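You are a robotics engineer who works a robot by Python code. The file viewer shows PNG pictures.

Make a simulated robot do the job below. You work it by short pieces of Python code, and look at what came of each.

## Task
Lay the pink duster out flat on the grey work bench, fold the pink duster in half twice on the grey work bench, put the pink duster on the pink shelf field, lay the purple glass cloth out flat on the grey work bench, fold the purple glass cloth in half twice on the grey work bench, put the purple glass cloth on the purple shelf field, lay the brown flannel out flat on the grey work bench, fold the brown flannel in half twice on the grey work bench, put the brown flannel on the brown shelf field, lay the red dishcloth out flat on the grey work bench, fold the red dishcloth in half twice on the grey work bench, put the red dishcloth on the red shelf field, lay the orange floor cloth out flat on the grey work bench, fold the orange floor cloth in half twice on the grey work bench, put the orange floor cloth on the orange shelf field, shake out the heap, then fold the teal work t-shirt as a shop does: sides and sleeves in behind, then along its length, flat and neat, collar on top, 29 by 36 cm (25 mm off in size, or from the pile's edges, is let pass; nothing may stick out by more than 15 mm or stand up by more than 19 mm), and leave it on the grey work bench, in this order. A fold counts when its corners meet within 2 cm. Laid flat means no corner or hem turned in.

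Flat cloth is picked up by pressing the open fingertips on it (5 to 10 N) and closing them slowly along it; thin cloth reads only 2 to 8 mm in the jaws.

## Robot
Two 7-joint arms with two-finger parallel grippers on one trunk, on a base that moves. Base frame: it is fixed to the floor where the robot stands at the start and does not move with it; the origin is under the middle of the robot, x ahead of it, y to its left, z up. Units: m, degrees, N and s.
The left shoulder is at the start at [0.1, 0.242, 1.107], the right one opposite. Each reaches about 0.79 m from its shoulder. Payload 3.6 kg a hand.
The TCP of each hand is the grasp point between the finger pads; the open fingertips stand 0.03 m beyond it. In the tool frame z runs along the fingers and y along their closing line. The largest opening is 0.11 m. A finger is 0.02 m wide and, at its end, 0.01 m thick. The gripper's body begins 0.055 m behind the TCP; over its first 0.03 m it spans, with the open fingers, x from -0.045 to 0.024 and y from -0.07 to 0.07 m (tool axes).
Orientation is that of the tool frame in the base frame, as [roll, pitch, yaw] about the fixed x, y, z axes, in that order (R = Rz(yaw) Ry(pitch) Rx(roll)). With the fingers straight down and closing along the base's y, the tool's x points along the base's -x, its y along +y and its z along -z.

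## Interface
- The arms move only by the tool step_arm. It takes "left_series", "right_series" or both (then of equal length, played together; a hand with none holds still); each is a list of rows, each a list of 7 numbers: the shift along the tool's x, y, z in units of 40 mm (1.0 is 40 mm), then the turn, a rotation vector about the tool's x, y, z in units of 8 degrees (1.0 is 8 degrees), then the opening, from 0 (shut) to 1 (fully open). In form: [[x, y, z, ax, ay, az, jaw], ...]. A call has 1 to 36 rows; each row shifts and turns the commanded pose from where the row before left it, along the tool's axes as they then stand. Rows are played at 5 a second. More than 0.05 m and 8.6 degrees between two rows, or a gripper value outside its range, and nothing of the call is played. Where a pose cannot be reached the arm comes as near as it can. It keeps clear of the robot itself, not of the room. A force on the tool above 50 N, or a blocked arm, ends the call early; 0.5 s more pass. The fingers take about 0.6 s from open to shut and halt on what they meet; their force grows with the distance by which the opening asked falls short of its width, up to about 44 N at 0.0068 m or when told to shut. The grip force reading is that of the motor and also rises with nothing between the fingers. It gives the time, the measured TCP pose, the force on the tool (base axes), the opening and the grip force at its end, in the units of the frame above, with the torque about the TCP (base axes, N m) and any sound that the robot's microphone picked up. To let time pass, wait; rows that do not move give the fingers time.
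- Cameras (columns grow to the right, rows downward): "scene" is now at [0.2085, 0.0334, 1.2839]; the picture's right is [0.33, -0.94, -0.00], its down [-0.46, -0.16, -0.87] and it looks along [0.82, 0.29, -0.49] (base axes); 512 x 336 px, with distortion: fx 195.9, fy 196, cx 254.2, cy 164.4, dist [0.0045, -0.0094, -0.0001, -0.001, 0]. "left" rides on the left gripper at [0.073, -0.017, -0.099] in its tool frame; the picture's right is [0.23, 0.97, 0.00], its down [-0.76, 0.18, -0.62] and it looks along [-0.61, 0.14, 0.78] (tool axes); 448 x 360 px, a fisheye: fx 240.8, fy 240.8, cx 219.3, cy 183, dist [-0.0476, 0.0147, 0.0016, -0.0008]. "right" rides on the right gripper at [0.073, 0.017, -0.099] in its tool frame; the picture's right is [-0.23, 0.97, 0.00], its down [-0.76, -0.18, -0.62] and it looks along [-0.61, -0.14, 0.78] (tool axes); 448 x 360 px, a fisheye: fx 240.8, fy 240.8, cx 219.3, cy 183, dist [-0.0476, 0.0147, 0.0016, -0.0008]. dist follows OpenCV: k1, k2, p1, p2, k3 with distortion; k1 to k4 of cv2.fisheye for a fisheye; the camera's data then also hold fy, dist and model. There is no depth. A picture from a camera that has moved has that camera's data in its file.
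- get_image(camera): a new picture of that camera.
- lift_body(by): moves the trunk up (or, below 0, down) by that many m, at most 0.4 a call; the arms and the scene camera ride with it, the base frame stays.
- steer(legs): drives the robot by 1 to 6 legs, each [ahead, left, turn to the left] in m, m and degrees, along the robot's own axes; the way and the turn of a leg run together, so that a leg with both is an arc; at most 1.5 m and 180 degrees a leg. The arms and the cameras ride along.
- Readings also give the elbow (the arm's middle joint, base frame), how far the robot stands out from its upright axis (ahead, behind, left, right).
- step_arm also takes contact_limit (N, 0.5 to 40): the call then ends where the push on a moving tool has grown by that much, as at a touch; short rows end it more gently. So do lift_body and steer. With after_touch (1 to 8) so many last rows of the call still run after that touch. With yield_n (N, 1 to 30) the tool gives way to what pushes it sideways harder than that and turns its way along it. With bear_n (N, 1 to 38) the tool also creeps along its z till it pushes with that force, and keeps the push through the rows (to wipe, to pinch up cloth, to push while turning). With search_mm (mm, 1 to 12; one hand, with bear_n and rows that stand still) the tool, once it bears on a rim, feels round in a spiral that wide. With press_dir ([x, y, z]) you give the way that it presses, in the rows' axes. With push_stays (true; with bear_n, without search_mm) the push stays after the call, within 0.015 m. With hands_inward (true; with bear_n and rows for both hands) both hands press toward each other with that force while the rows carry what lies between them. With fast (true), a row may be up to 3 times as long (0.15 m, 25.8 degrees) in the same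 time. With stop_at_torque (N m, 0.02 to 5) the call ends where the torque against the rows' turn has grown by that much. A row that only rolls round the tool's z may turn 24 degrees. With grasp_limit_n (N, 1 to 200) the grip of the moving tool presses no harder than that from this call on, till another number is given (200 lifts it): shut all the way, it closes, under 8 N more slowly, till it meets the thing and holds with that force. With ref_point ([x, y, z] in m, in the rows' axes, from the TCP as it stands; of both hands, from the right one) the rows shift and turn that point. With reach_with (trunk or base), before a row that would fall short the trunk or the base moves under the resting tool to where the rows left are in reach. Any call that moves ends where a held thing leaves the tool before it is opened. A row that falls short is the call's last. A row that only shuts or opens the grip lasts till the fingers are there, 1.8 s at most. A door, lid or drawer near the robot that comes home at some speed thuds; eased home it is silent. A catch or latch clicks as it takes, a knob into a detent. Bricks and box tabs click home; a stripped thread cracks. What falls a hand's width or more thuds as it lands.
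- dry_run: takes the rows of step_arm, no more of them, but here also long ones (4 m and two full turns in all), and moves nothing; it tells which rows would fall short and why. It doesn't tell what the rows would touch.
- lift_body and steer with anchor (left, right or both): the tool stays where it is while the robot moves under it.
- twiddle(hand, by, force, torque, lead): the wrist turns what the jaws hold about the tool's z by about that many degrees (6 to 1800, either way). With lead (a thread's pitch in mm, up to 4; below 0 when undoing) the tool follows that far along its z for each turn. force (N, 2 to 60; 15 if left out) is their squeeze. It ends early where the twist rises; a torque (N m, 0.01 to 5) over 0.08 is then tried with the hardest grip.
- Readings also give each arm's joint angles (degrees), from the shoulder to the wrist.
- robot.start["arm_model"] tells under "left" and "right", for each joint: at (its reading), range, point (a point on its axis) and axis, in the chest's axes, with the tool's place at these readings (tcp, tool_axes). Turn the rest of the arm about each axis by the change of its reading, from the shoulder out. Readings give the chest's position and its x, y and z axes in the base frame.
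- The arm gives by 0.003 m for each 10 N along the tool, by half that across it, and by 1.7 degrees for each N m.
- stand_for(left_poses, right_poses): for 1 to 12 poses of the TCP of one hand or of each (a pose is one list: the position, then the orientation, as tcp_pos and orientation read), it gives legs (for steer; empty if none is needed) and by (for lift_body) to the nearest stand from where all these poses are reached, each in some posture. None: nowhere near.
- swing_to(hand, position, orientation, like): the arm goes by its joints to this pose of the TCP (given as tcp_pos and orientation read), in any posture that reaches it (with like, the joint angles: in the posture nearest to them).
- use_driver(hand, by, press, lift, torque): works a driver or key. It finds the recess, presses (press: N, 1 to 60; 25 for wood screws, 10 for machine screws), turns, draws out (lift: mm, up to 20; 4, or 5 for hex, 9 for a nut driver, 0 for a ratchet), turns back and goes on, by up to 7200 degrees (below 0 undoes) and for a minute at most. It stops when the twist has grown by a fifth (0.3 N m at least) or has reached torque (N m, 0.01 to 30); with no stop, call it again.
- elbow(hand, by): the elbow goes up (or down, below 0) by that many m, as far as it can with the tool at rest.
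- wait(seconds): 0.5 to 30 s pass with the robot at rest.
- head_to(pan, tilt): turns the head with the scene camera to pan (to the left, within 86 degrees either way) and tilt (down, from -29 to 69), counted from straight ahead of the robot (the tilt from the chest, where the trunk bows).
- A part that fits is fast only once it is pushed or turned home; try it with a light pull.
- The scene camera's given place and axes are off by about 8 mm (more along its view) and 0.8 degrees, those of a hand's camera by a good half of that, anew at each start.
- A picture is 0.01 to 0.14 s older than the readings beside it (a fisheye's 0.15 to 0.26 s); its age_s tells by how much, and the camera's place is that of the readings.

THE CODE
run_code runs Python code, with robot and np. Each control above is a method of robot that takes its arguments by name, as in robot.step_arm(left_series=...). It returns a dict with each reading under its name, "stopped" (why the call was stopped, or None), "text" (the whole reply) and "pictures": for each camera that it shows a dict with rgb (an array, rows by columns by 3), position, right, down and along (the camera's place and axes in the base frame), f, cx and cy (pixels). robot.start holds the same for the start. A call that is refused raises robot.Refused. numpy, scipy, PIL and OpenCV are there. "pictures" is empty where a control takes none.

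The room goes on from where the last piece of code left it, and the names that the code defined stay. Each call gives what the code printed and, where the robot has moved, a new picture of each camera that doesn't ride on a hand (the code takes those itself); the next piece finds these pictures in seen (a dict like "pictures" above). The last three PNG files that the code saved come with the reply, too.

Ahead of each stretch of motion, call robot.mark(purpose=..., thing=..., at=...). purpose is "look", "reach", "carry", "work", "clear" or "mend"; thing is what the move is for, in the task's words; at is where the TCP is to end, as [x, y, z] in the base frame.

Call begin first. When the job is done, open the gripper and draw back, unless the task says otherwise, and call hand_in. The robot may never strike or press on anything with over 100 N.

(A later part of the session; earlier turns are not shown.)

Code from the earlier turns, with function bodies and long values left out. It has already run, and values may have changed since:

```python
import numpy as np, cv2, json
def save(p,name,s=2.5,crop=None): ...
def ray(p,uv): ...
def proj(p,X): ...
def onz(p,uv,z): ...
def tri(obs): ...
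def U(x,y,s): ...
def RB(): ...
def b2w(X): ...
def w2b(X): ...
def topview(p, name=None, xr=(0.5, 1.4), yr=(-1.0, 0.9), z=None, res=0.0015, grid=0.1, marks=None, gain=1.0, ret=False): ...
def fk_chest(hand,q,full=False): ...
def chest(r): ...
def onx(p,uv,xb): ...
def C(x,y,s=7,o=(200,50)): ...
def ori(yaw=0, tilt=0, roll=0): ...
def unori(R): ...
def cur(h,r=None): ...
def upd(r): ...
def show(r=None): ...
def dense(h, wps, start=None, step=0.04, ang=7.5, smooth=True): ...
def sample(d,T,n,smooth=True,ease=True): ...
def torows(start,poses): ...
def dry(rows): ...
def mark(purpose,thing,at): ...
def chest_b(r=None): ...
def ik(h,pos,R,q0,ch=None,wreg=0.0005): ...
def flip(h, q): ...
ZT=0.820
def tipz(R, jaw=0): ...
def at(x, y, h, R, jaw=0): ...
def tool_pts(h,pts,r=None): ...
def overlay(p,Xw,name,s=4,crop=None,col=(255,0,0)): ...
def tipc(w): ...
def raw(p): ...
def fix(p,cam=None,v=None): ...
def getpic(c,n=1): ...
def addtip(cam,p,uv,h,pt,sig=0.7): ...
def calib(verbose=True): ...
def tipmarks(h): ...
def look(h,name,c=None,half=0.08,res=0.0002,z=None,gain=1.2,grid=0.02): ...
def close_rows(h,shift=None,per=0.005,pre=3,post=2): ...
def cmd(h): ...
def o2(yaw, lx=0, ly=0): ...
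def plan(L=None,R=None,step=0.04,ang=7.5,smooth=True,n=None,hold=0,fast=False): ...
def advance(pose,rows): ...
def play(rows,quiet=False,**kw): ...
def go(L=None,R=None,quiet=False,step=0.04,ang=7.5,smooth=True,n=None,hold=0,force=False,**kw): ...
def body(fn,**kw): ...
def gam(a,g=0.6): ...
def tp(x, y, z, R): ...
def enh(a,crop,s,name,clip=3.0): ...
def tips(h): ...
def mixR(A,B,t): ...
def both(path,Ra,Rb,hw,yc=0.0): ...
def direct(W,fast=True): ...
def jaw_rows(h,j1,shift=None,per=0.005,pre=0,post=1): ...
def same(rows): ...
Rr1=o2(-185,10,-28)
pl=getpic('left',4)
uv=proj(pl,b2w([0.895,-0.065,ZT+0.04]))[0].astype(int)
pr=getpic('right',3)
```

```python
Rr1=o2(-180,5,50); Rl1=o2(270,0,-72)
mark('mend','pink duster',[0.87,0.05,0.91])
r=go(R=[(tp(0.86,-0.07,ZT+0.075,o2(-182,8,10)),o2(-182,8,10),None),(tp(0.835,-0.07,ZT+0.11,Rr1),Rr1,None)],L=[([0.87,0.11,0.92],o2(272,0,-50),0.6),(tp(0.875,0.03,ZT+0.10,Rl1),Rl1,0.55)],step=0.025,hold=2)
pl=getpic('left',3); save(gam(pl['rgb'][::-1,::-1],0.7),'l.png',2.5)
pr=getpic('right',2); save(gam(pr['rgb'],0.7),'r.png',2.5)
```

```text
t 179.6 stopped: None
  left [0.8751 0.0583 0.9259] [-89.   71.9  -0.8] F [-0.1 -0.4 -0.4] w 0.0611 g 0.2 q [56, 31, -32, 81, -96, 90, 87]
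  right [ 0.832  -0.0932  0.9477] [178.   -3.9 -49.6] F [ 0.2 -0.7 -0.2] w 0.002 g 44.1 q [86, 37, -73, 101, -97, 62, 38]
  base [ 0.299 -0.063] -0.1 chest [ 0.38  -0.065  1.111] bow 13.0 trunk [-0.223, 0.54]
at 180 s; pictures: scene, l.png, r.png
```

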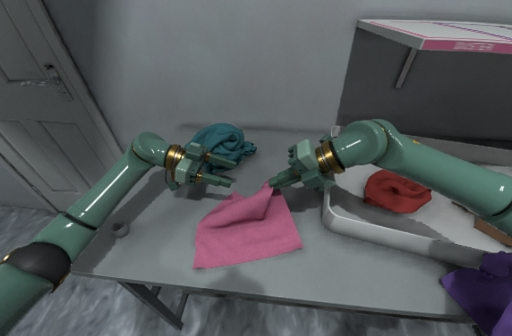

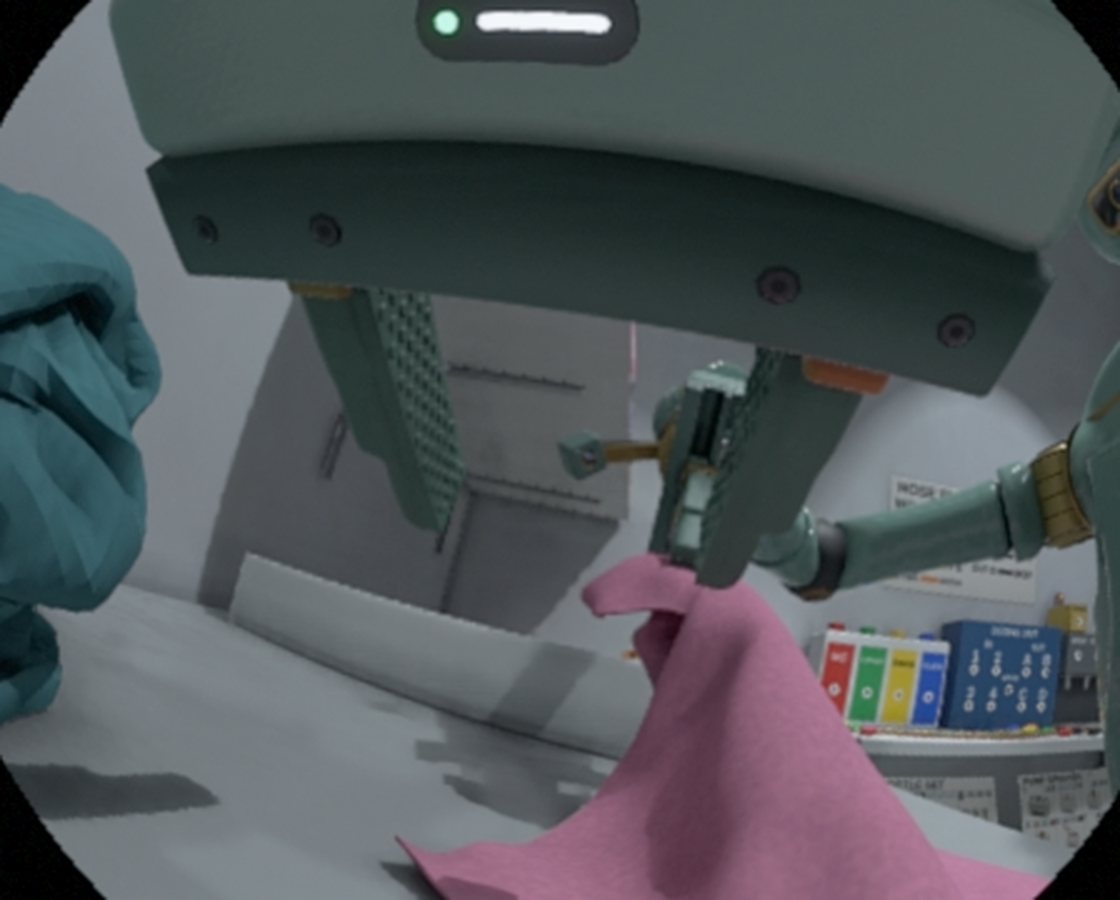

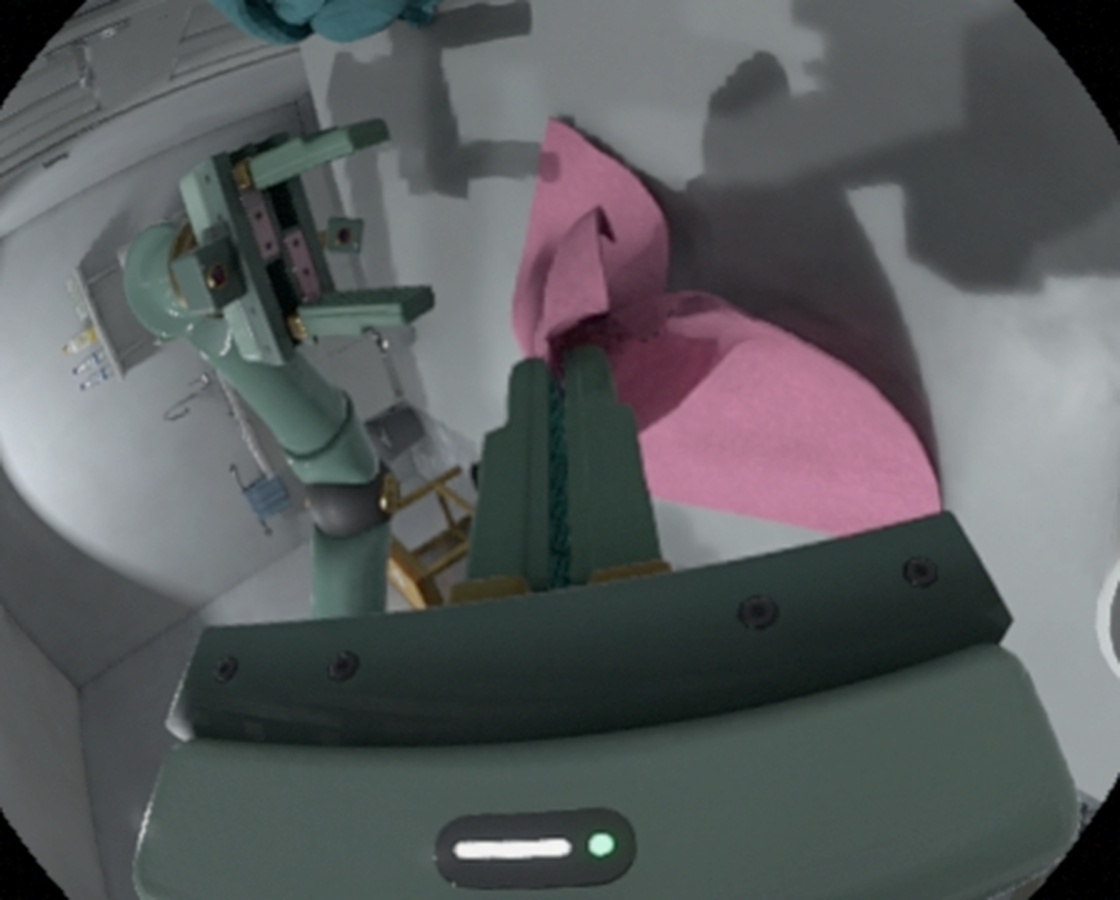

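```python
pl=getpic('left',5); pr=getpic('right',5)
enh(pr['rgb'],(200,70,280,150),12,'r.png',2)
enh(pl['rgb'],(150,85,230,155),12,'l.png',2)
print(tips('left'),tips('right'))
```

```text
[0.87517193 0.029833   0.91658062] [ 0.8340763  -0.0704569   0.92830143]
at 180 s; pictures: r.png, l.png
```

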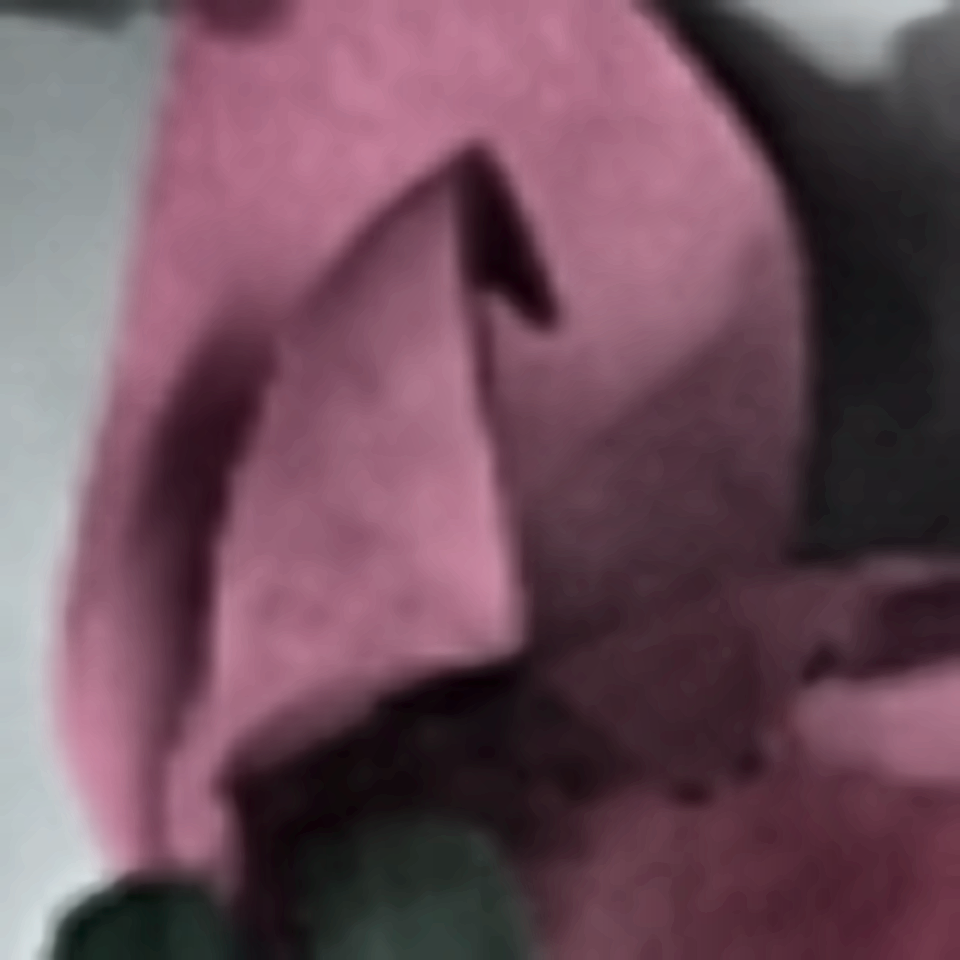

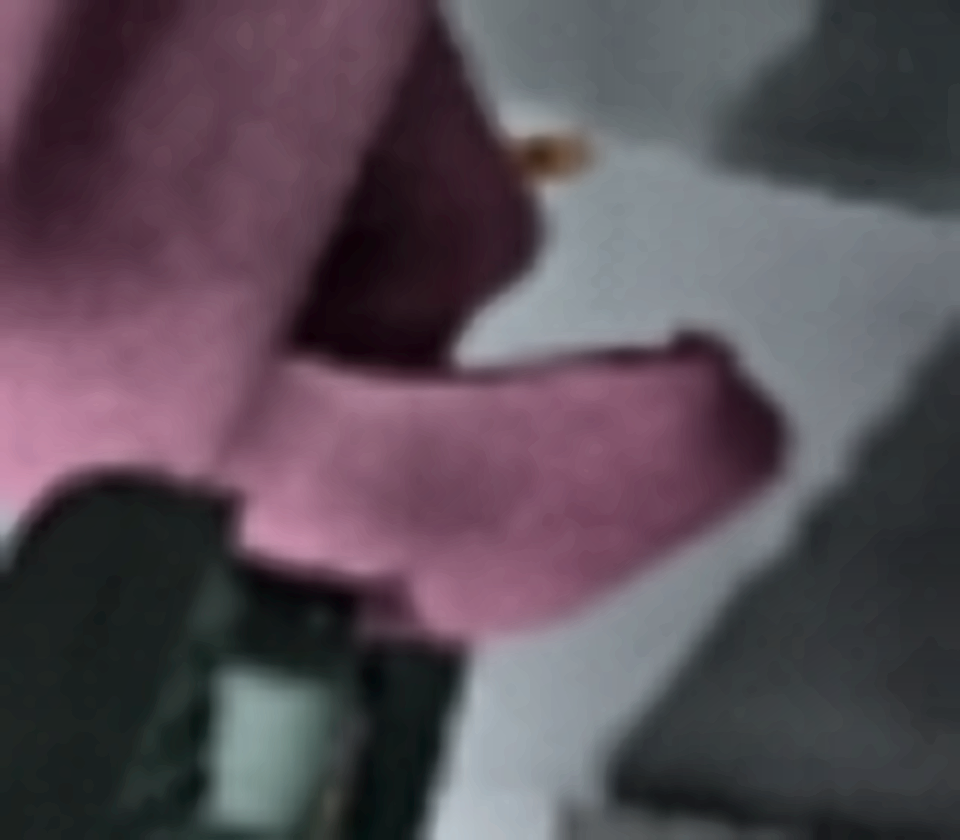

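```python
for nm,a,b in(('c',C(548,325,12,(200,70)),C(690,335,12,(150,85))),('hinge',C(475,145,12,(200,70)),C(785,440,12,(150,85))),('bump',C(520,650,12,(200,70)),C(450,640,12,(150,85)))):
    X,e=tri([(pr,a),(pl,b)]); print(nm,w2b(X).round(4),np.round(e,1))
print(w2b(tool_pts('right',tipc(0.002))).round(4))
```

```text
c [ 0.867  -0.074   0.9043] [2.2 1.4]
hinge [ 0.8779 -0.0787  0.9116] [0.9 0.5]
bump [ 0.8573 -0.0976  0.9349] [10.5  4.6]
[[ 0.8441 -0.0715  0.9282]
 [ 0.8444 -0.0779  0.9206]
 [ 0.8241 -0.0708  0.9269]
 [ 0.8244 -0.0773  0.9193]
 [ 0.844  -0.0702  0.9297]
 [ 0.8437 -0.0637  0.9373]
 [ 0.8241 -0.0695  0.9284]
 [ 0.8238 -0.063   0.936 ]]
at 180 s; pictures: none, as the robot has not moved
```

```python
r=go(L=[(tp(0.888,-0.02,0.887,Rl1),Rl1,0.55),(tp(0.888,-0.088,0.887,Rl1),Rl1,0.55),(tp(0.888,-0.088,0.898,Rl1),Rl1,0.55)],step=0.015,hold=1,quiet=True)
pr=getpic('right',1); enh(pr['rgb'],(170,40,310,160),7,'r0.png',2)
r=go(L=[(tp(0.90,-0.088,0.902,Rl1),Rl1,0.55),(tp(0.912,-0.088,0.912,Rl1),Rl1,0.55)],step=0.005,hold=1)
pr=getpic('right',2); enh(pr['rgb'],(170,40,310,160),7,'r.png',2)
pl=getpic('left',2); enh(pl['rgb'][::-1,::-1].copy(),(200,150,340,270),7,'l.png',2)
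```

```text
t 183.9 stopped: None
  left [ 0.9136 -0.0602  0.9185] [-89.1  72.   -0.8] F [-0.5 -0.5  0.7] w 0.0611 g 0.3 q [64, 14, -37, 67, -102, 82, 90]
  right [ 0.8323 -0.0935  0.9481] [177.9  -3.9 -49.6] F [-0.4  1.  -0.2] w 0.002 g 44.0 q [86, 37, -73, 101, -97, 62, 38]
  base [ 0.299 -0.063] -0.1 chest [ 0.38  -0.065  1.111] bow 13.0 trunk [-0.223, 0.54]
at 184 s; pictures: scene, r0.png, r.png, l.png
```

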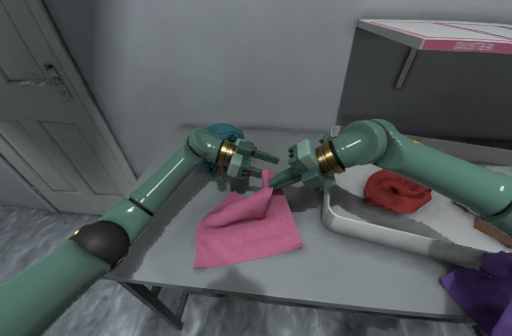

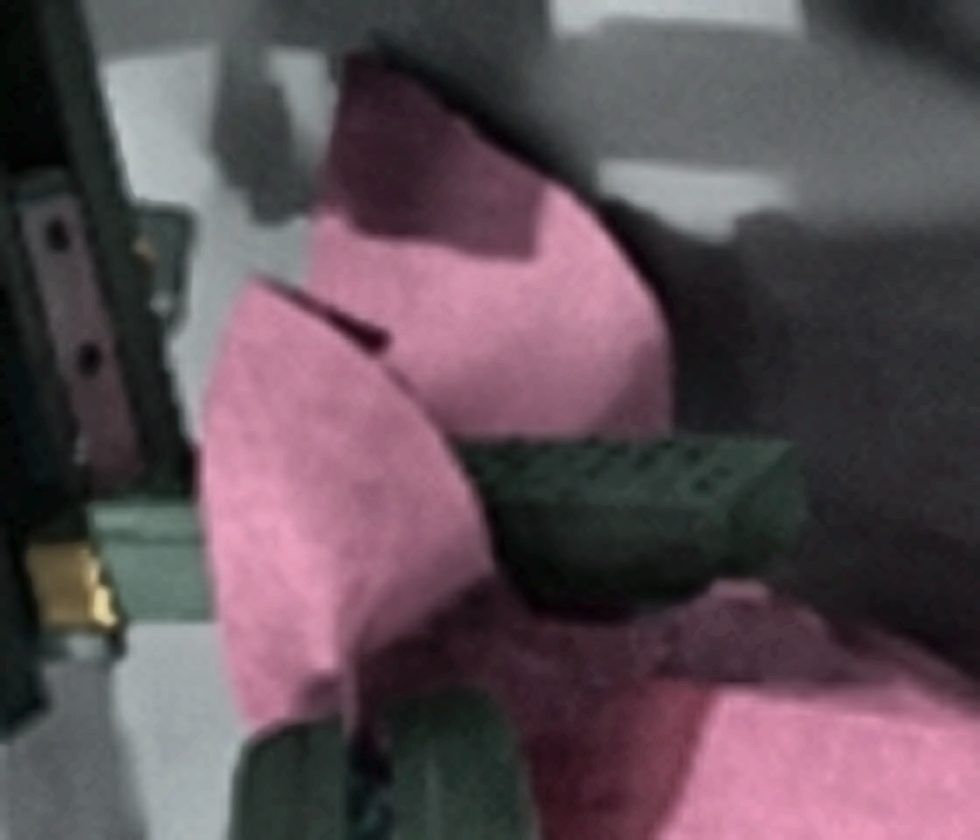

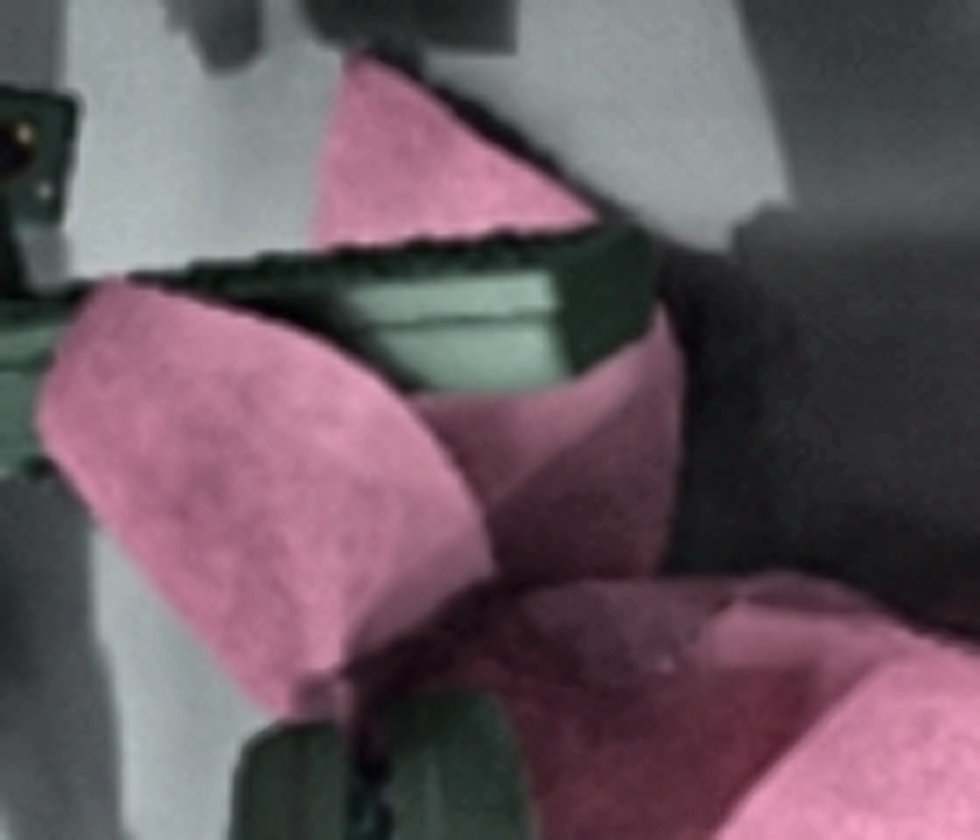

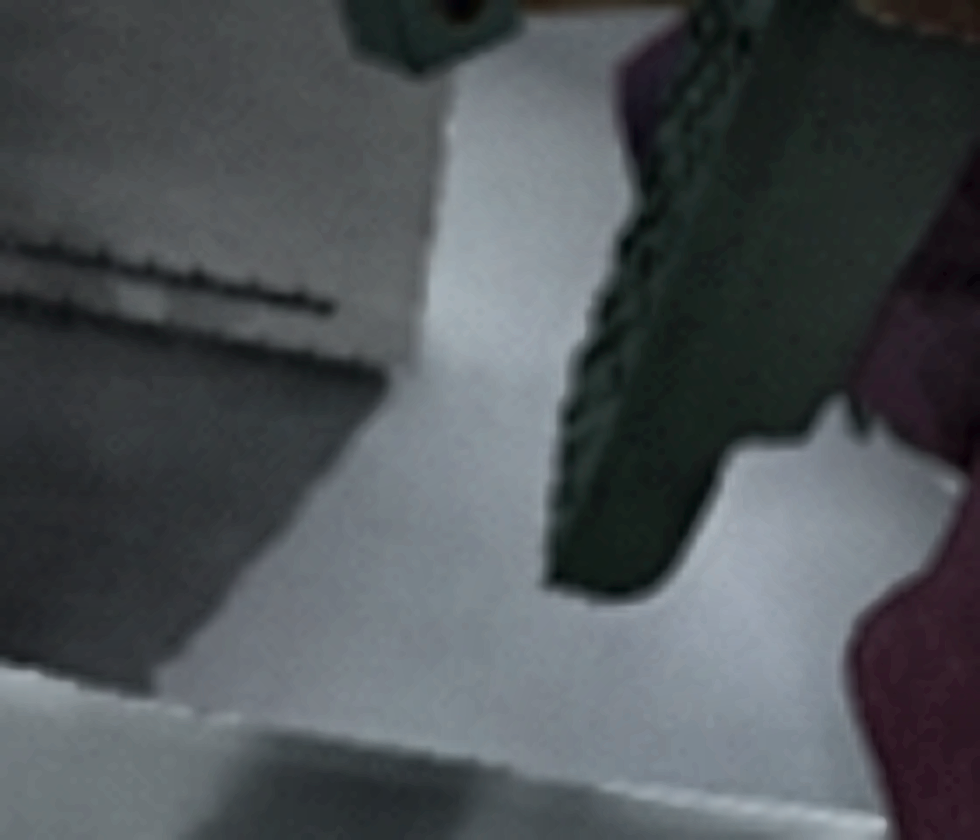

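```python
Rr2=o2(-180,0,62); Rl2=o2(180,0,-88); Rlm=o2(225,0,-80)
r=go(L=[(tp(0.905,-0.02,0.925,Rl1),Rl1,0.5),(tp(0.885,0.0,0.955,Rlm),Rlm,0.45),(tp(0.862,-0.01,0.965,Rl2),Rl2,0.42)],R=[(tp(0.834,-0.07,0.935,Rr1),Rr1,None),(tp(0.834,-0.07,0.96,Rr2),Rr2,None),(tp(0.834,-0.07,0.975,Rr2),Rr2,None)],step=0.025,hold=2)
print(w2b(r['left_elbow']),w2b(r['right_elbow']))
pl=getpic('left',3); pr=getpic('right',3)
enh(pr['rgb'],(150,40,310,180),6,'r.png',2); enh(pl['rgb'],(150,60,310,200),6,'l.png',2)
```

```text
t 187.6 stopped: None
  left [0.8638 0.0174 0.9635] [1.80e+02 1.00e-01 8.79e+01] F [ 0.1 -0.1 -0.3] w 0.0465 g 0.0 q [51, 24, -24, 84, -88, 84, -2]
  right [ 0.8323 -0.0964  0.9873] [179.8   0.2 -61.7] F [-0.3 -1.2 -0.3] w 0.002 g 43.6 q [81, 38, -65, 98, -83, 63, 29]
  base [ 0.299 -0.063] -0.1 chest [ 0.38  -0.065  1.111] bow 13.1 trunk [-0.223, 0.54]
[0.5959877  0.29325972 0.8936    ] [ 0.6481713  -0.47875821  1.021     ]
at 188 s; pictures: scene, r.png, l.png
```

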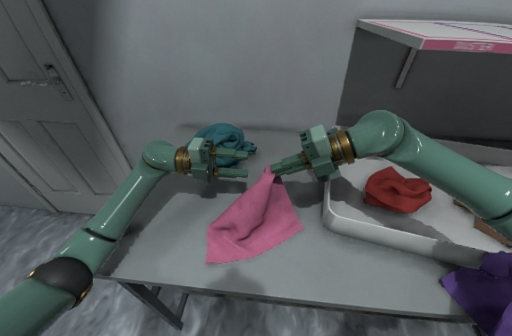

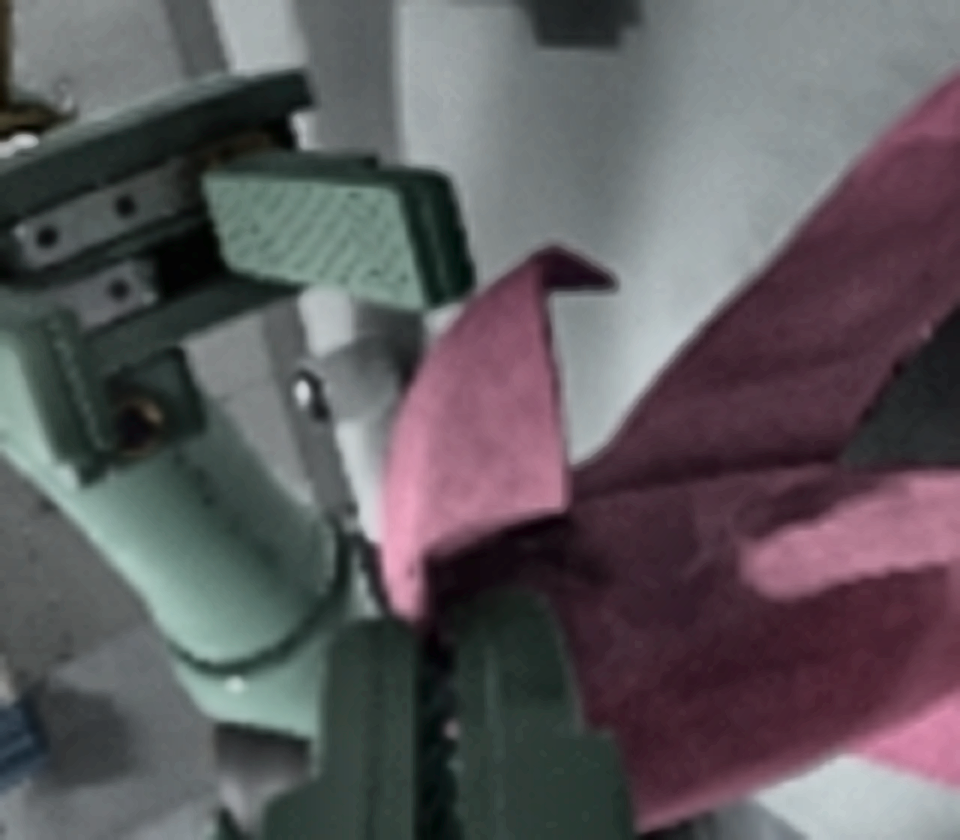

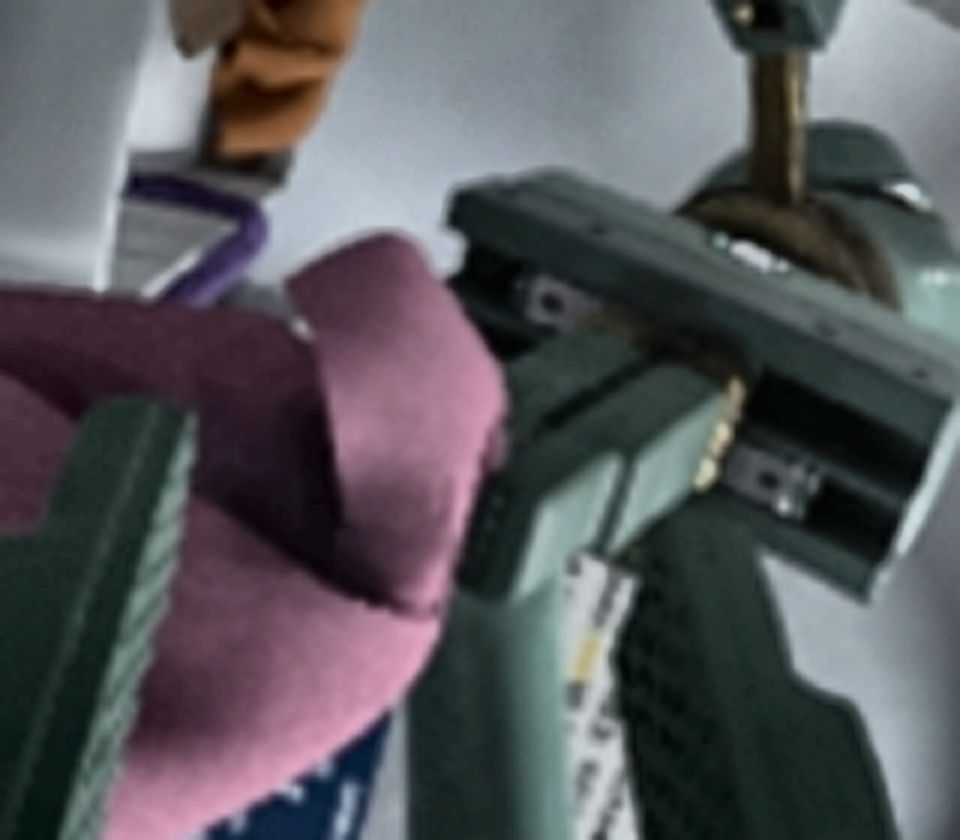

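```python
for nm,a,b in(('hinge',C(550,248,6,(150,40)),C(395,235,6,(150,60))),('c',C(618,285,6,(150,40)),C(288,280,6,(150,60)))):
    X,e=tri([(pr,a),(pl,b)]); print(nm,w2b(X).round(4),np.round(e,1))
print(w2b(tool_pts('right',tipc(0.002))).round(4)[[0,1,5]])
r=go(L=[(tp(0.856,-0.04,0.985,Rl2),Rl2,0.45),(tp(0.856,-0.088,0.988,Rl2),Rl2,0.45)],R=[(tp(0.834,-0.07,0.99,Rr2),Rr2,None),(tp(0.834,-0.07,0.995,Rr2),Rr2,None)],step=0.015,hold=2,contact_limit=5)
print(w2b(r['left_elbow']))
pl=getpic('left',2); pr=getpic('right',2)
enh(pr['rgb'],(150,40,310,180),6,'r.png',2); enh(pl['rgb'],(150,60,310,200),6,'l.png',2)
```

```text
hinge [ 0.8741 -0.0711  0.9526] [2.8 2. ]
c [ 0.8662 -0.0647  0.9408] [1.2 1. ]
[[ 0.8423 -0.0705  0.9722]
 [ 0.8423 -0.0752  0.9634]
 [ 0.8424 -0.0648  0.9827]]
t 191.8 stopped: None
  left [ 0.8579 -0.0592  0.986 ] [1.80e+02 1.00e-01 8.79e+01] F [ 0.7  0.3 -0.2] w 0.05 g 0.0 q [53, 17, -29, 88, -93, 75, 9]
  right [ 0.8339 -0.0959  1.0061] [179.8   0.2 -61.7] F [ 0.1 -0.2  0. ] w 0.002 g 43.8 q [84, 38, -64, 98, -83, 64, 30]
  base [ 0.299 -0.063] -0.1 chest [ 0.38  -0.065  1.111] bow 13.1 trunk [-0.223, 0.54]
[0.61367803 0.25325457 0.8916    ]
at 192 s; pictures: scene, r.png, l.png
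```

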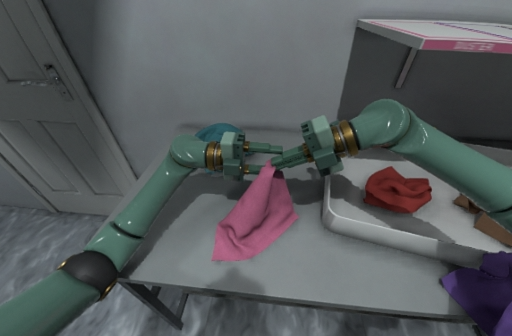

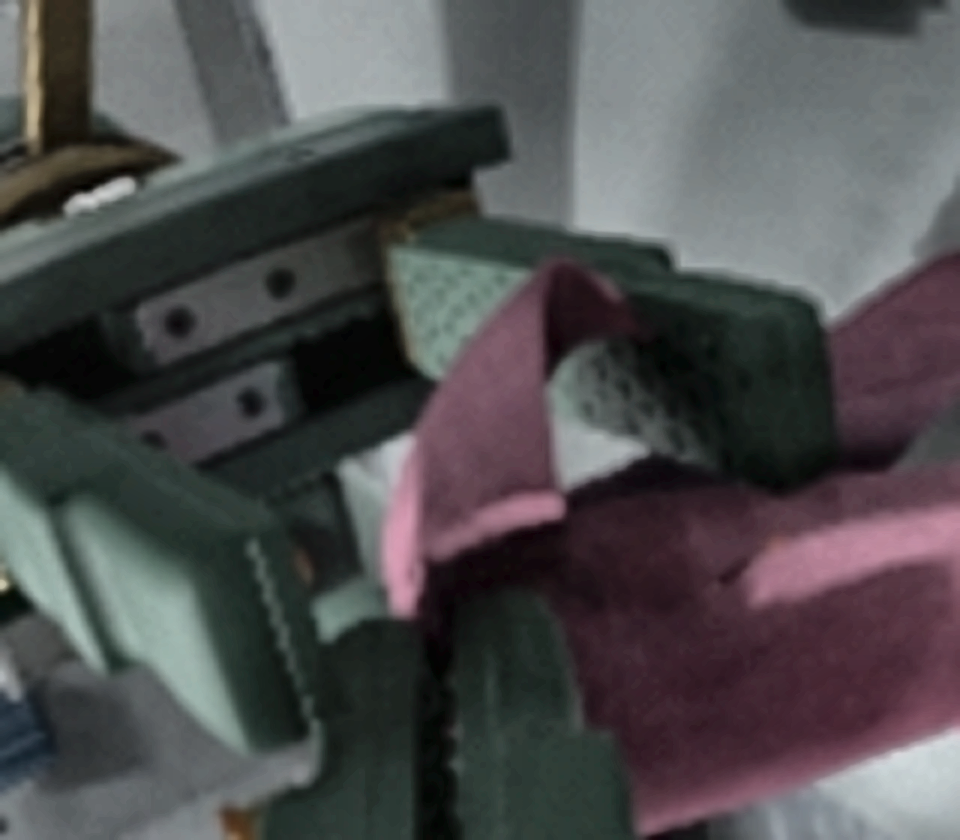

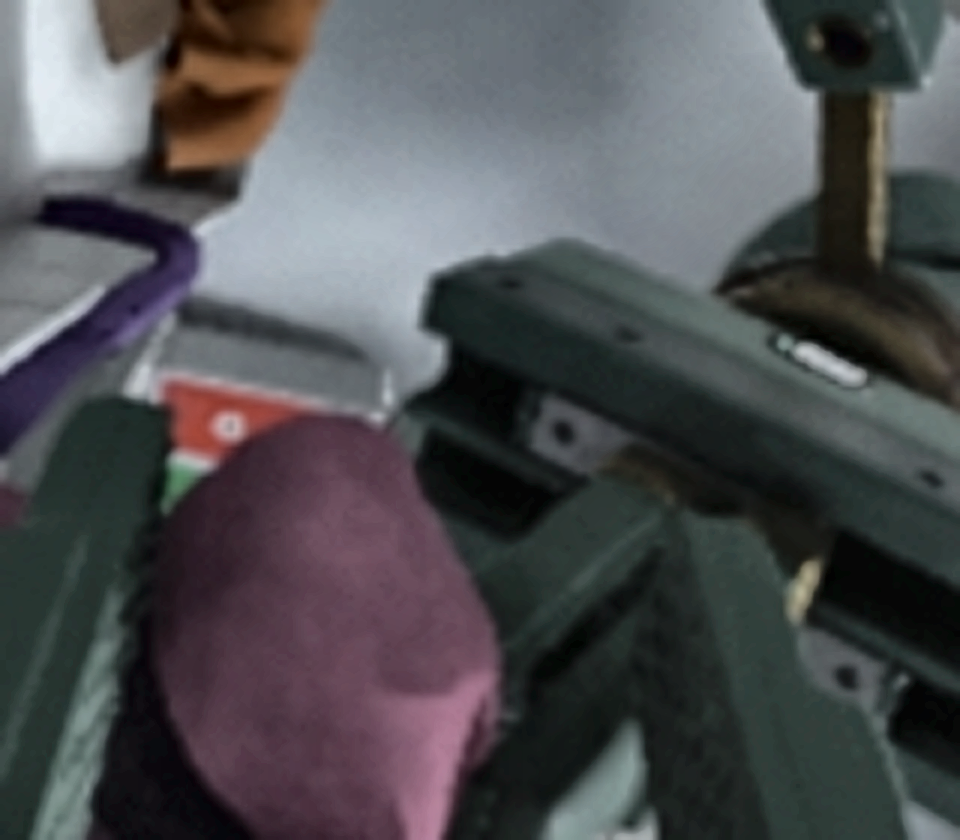

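```python
r=go(L=[(tp(0.853,-0.088,0.986,Rl2),Rl2,0.42),(tp(0.853,-0.088,0.991,Rl2),Rl2,0.10)],n=7,hold=1,contact_limit=6)
pl=getpic('left',2); pr=getpic('right',2)
enh(pr['rgb'],(150,40,310,180),6,'r.png',2); enh(pl['rgb'],(150,80,310,220),6,'l.png',2)
```

```text
t 194.0 stopped: stopped in row 7 (left hand): the force on the tool changed by as much as was asked; the commanded pose now lies on the row's line, as far along as the tool got
  left [ 0.8536 -0.0593  0.9889] [-1.798e+02  1.000e-01  8.830e+01] F [1.2 0.2 3.6] w 0.0101 g 8.1 q [53, 17, -29, 89, -93, 75, 9]
  right [ 0.8334 -0.095   1.004 ] [179.9   0.4 -61.6] F [-0.8  0.6 -3.9] w 0.002 g 43.7 q [83, 38, -64, 99, -83, 64, 31]
  base [ 0.299 -0.063] -0.1 chest [ 0.38  -0.065  1.111] bow 13.1 trunk [-0.223, 0.54]
at 195 s; pictures: scene, r.png, l.png
```

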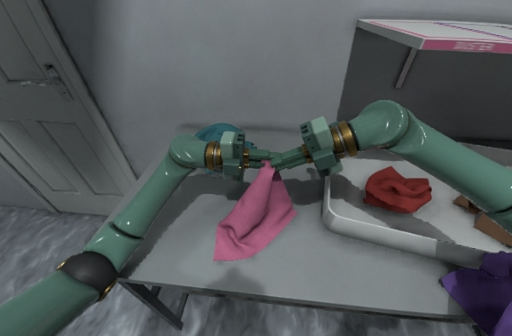

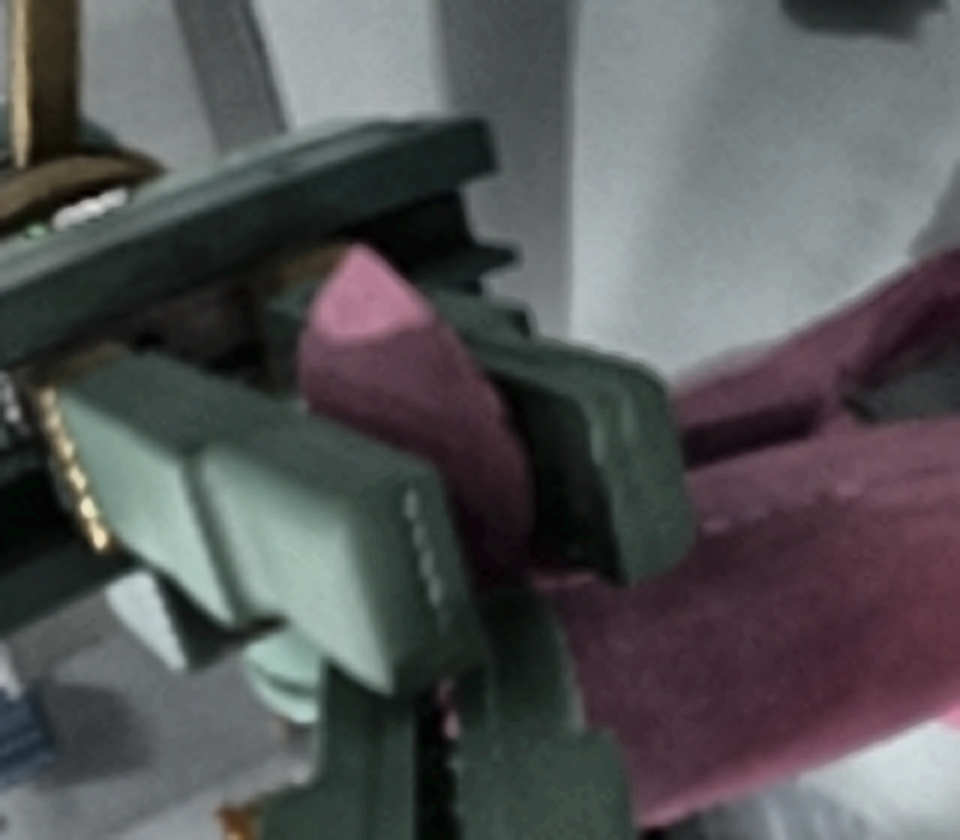

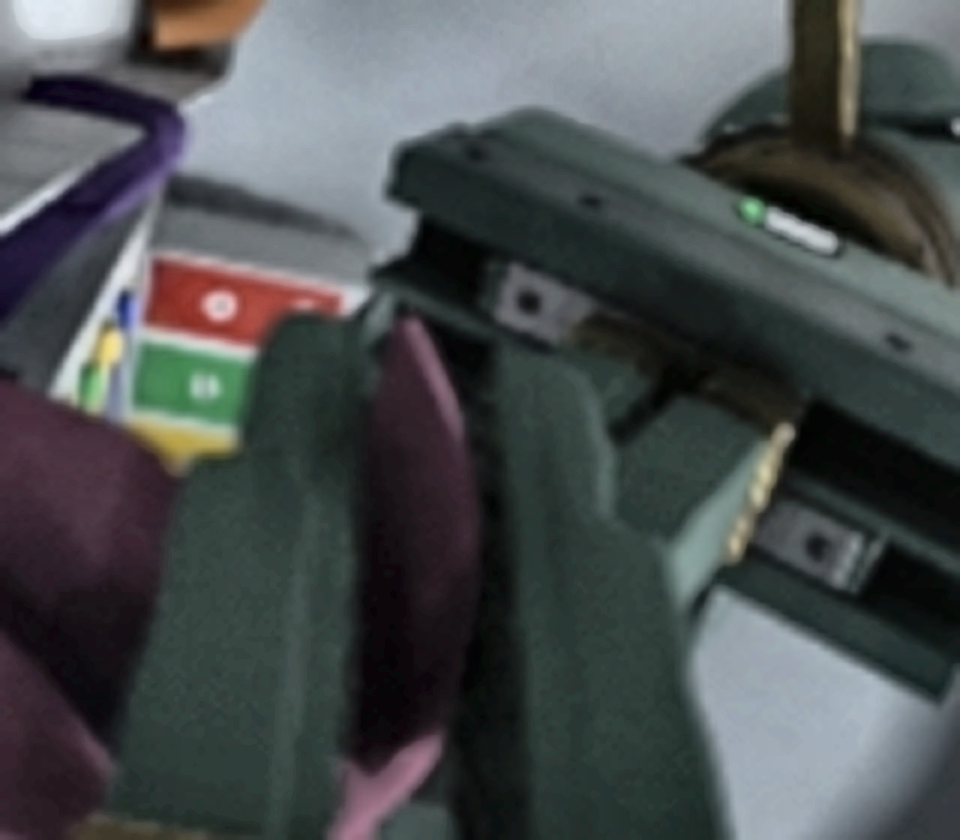

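```python
X,e=tri([(pr,C(360,245,6,(150,40))),(pl,C(410,318,6,(150,80)))]); print(w2b(X).round(4),e)
X,e=tri([(pr,C(360,245,6,(150,40))),(pl,C(440,740,6,(150,80)))]); print(w2b(X).round(4),e)
print(tips('right'))
pl=getpic('left',4); enh(pl['rgb'],(170,110,270,260),7,'l.png',3)
pr=getpic('right',4); enh(pr['rgb'],(185,70,265,150),12,'r.png',3)
```

```text
[ 0.878  -0.0596  0.9818] [1.0014350543069361, 1.3640268509933682]
[ 0.8695 -0.0299  0.9787] [11.739110827456676, 23.824131136715746]
[ 0.8333199  -0.06858386  0.98973162]
at 196 s; pictures: l.png, r.png
```

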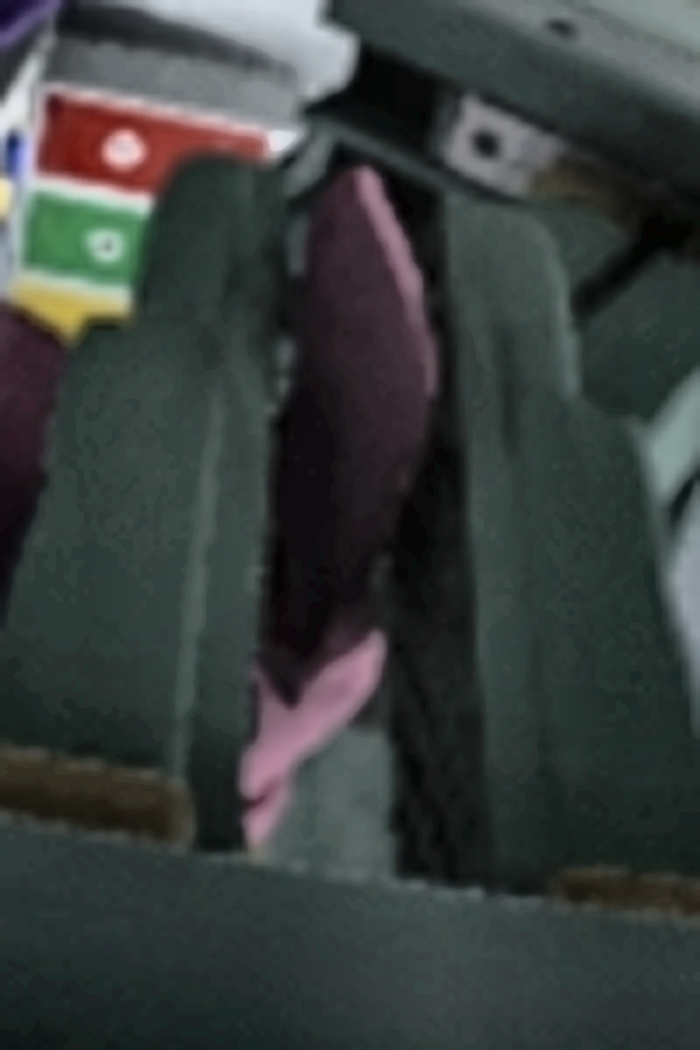

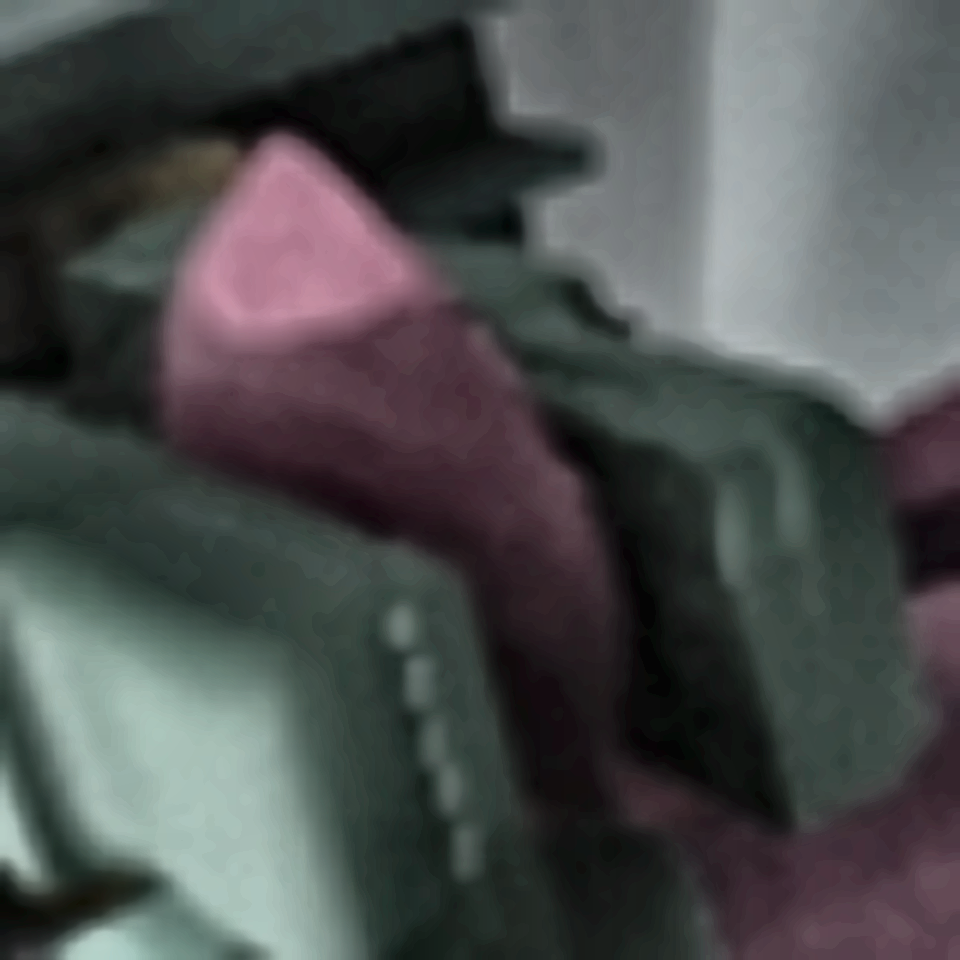

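```python
go(L=[(tp(0.857,-0.088,0.989,Rl2),Rl2,0.45)],n=3,quiet=True)
Rl3=o2(215,0,-40); Rr3=o2(-180,-30,45)
r=go(L=[(tp(0.86,-0.01,0.99,Rl2),Rl2,0.45),(tp(0.83,0.09,0.97,Rl3),Rl3,0.4)],quiet=True)
r=go(R=[(tp(0.834,-0.07,0.96,Rr3),Rr3,None)],hold=4,step=0.02)
pl=getpic('left',2); pr=getpic('right',2)
enh(pr['rgb'],(150,40,310,180),6,'r.png',2); save(gam(pl['rgb'],0.7),'l.png',2.5)
```

```text
t 201.5 stopped: None
  left [0.8314 0.1096 0.9934] [-151.8   21.4   34.2] F [-0.2  0.3  1. ] w 0.044 g 0.1 q [76, 45, -45, 99, -112, 107, 49]
  right [ 0.8464 -0.0906  0.974 ] [-167.9   27.1  -48.8] F [0.9 0.4 0.1] w 0.002 g 43.8 q [95, 21, -79, 64, -79, 104, 10]
  base [ 0.299 -0.063] -0.1 chest [ 0.381 -0.065  1.109] bow 13.1 trunk [-0.223, 0.54]
at 202 s; pictures: scene, r.png, l.png
```

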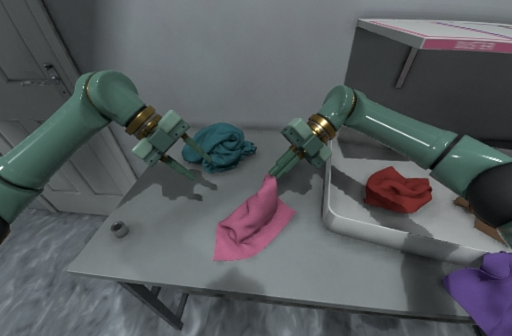

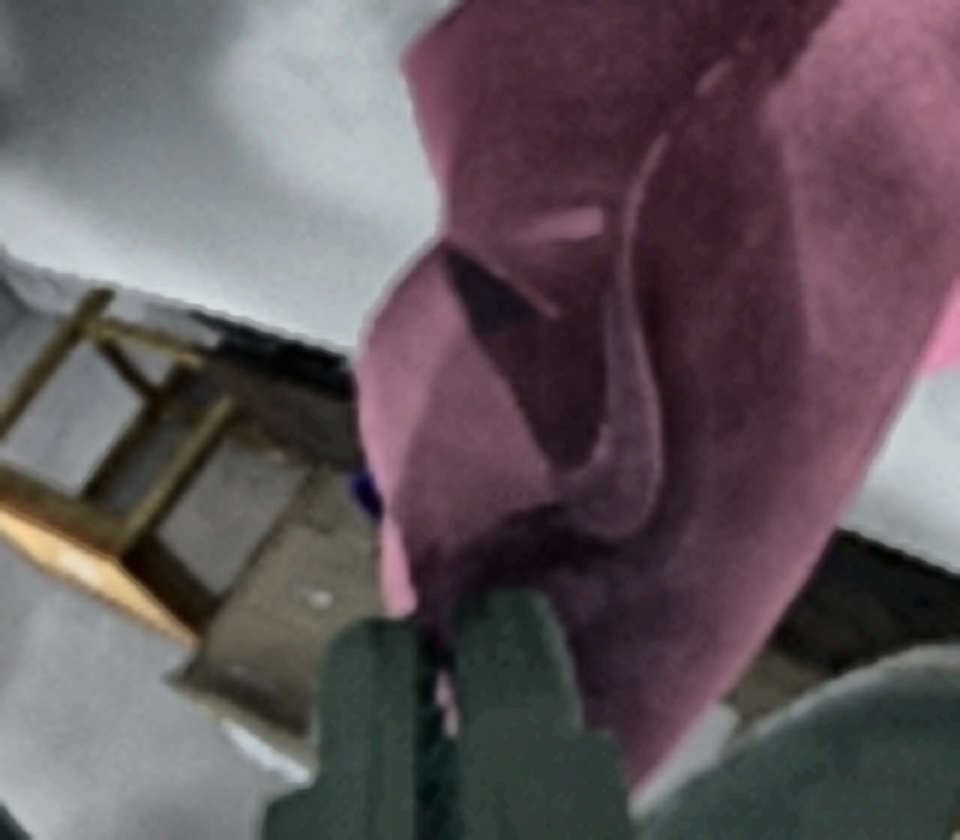

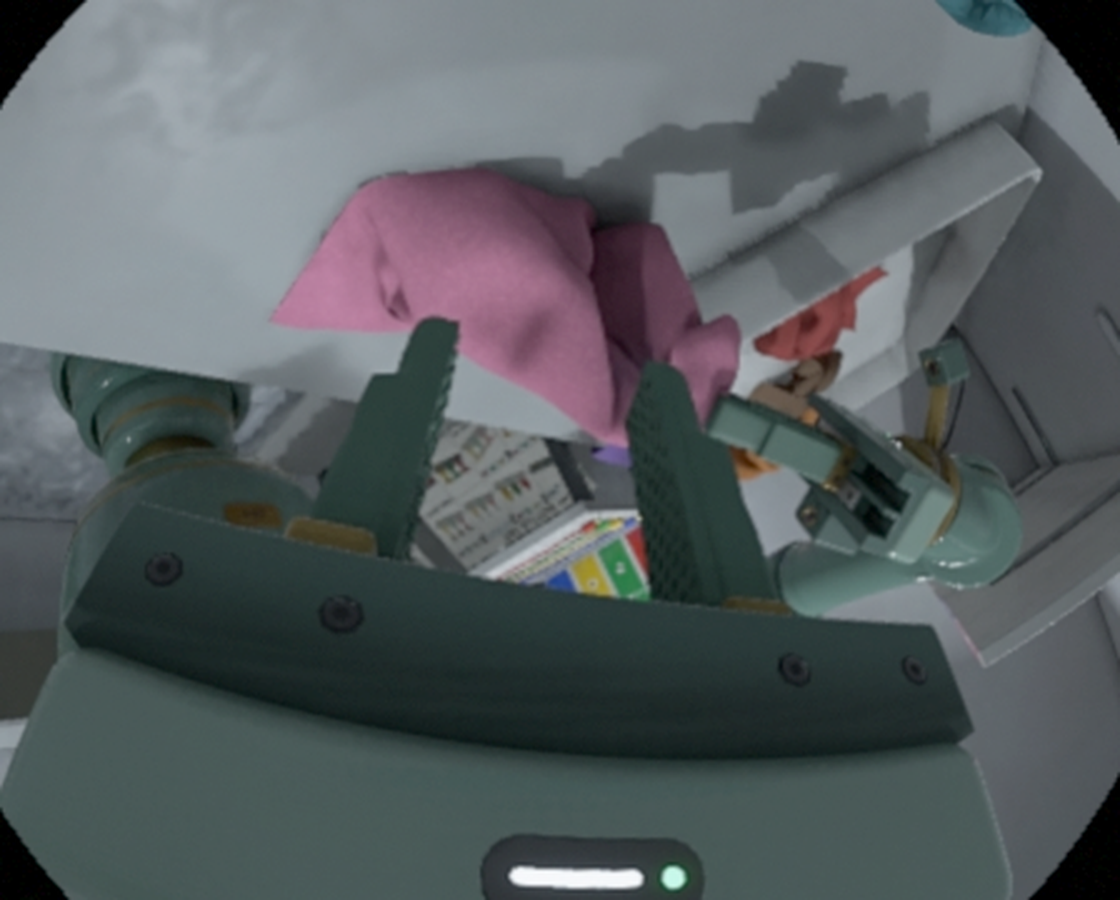

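```python
Rr4=o2(-210,0,8); Rr5=o2(-225,0,0)
mark('mend','pink duster',[0.89,-0.08,0.86])
go(R=[(tp(0.87,-0.075,ZT+0.07,Rr4),Rr4,None),(tp(0.895,-0.085,ZT+0.01,Rr5),Rr5,None)],L=[([0.77,0.13,0.97],o2(225,0,-15),0.4),([0.72,0.13,0.96],o2(225),0.4)],quiet=True,step=0.03)
play({'right':[[0,0,0,0,0,0,0.25],[0,0,0,0,0,0,0.45]]},quiet=True)
Rr=o2(-190,0,5)
r=go(R=[(tp(0.885,-0.09,ZT+0.07,Rr5),Rr5,0.4),([0.78,-0.15,0.96],Rr,0.35)],hold=1)
ps=getpic('scene',3); topview(ps,'t.png',gain=1.3,xr=(0.58,1.05),yr=(-0.25,0.25),res=0.0006,grid=0.05)
pl=look('left','tl.png',c=[0.74,0.06],half=0.1,res=0.00025); pr=look('right','tr.png',c=[0.76,-0.1],half=0.1,res=0.00025)
```

```text
t 207.9 stopped: None
  left [0.7205 0.13   0.9593] [-135.1   -0.2   -0.3] F [-0.2  0.7 -0.3] w 0.044 g 0.1 q [93, 48, -69, 125, -136, 133, 72]
  right [ 0.7791 -0.151   0.9572] [170.    1.2  -4.7] F [-0.4 -0.3  1. ] w 0.0388 g 0.1 q [116, 30, -98, 106, -107, 97, 55]
  base [ 0.299 -0.063] -0.1 chest [ 0.381 -0.064  1.109] bow 13.1 trunk [-0.223, 0.54]
at 208 s; pictures: scene, t.png, tl.png, tr.png
```

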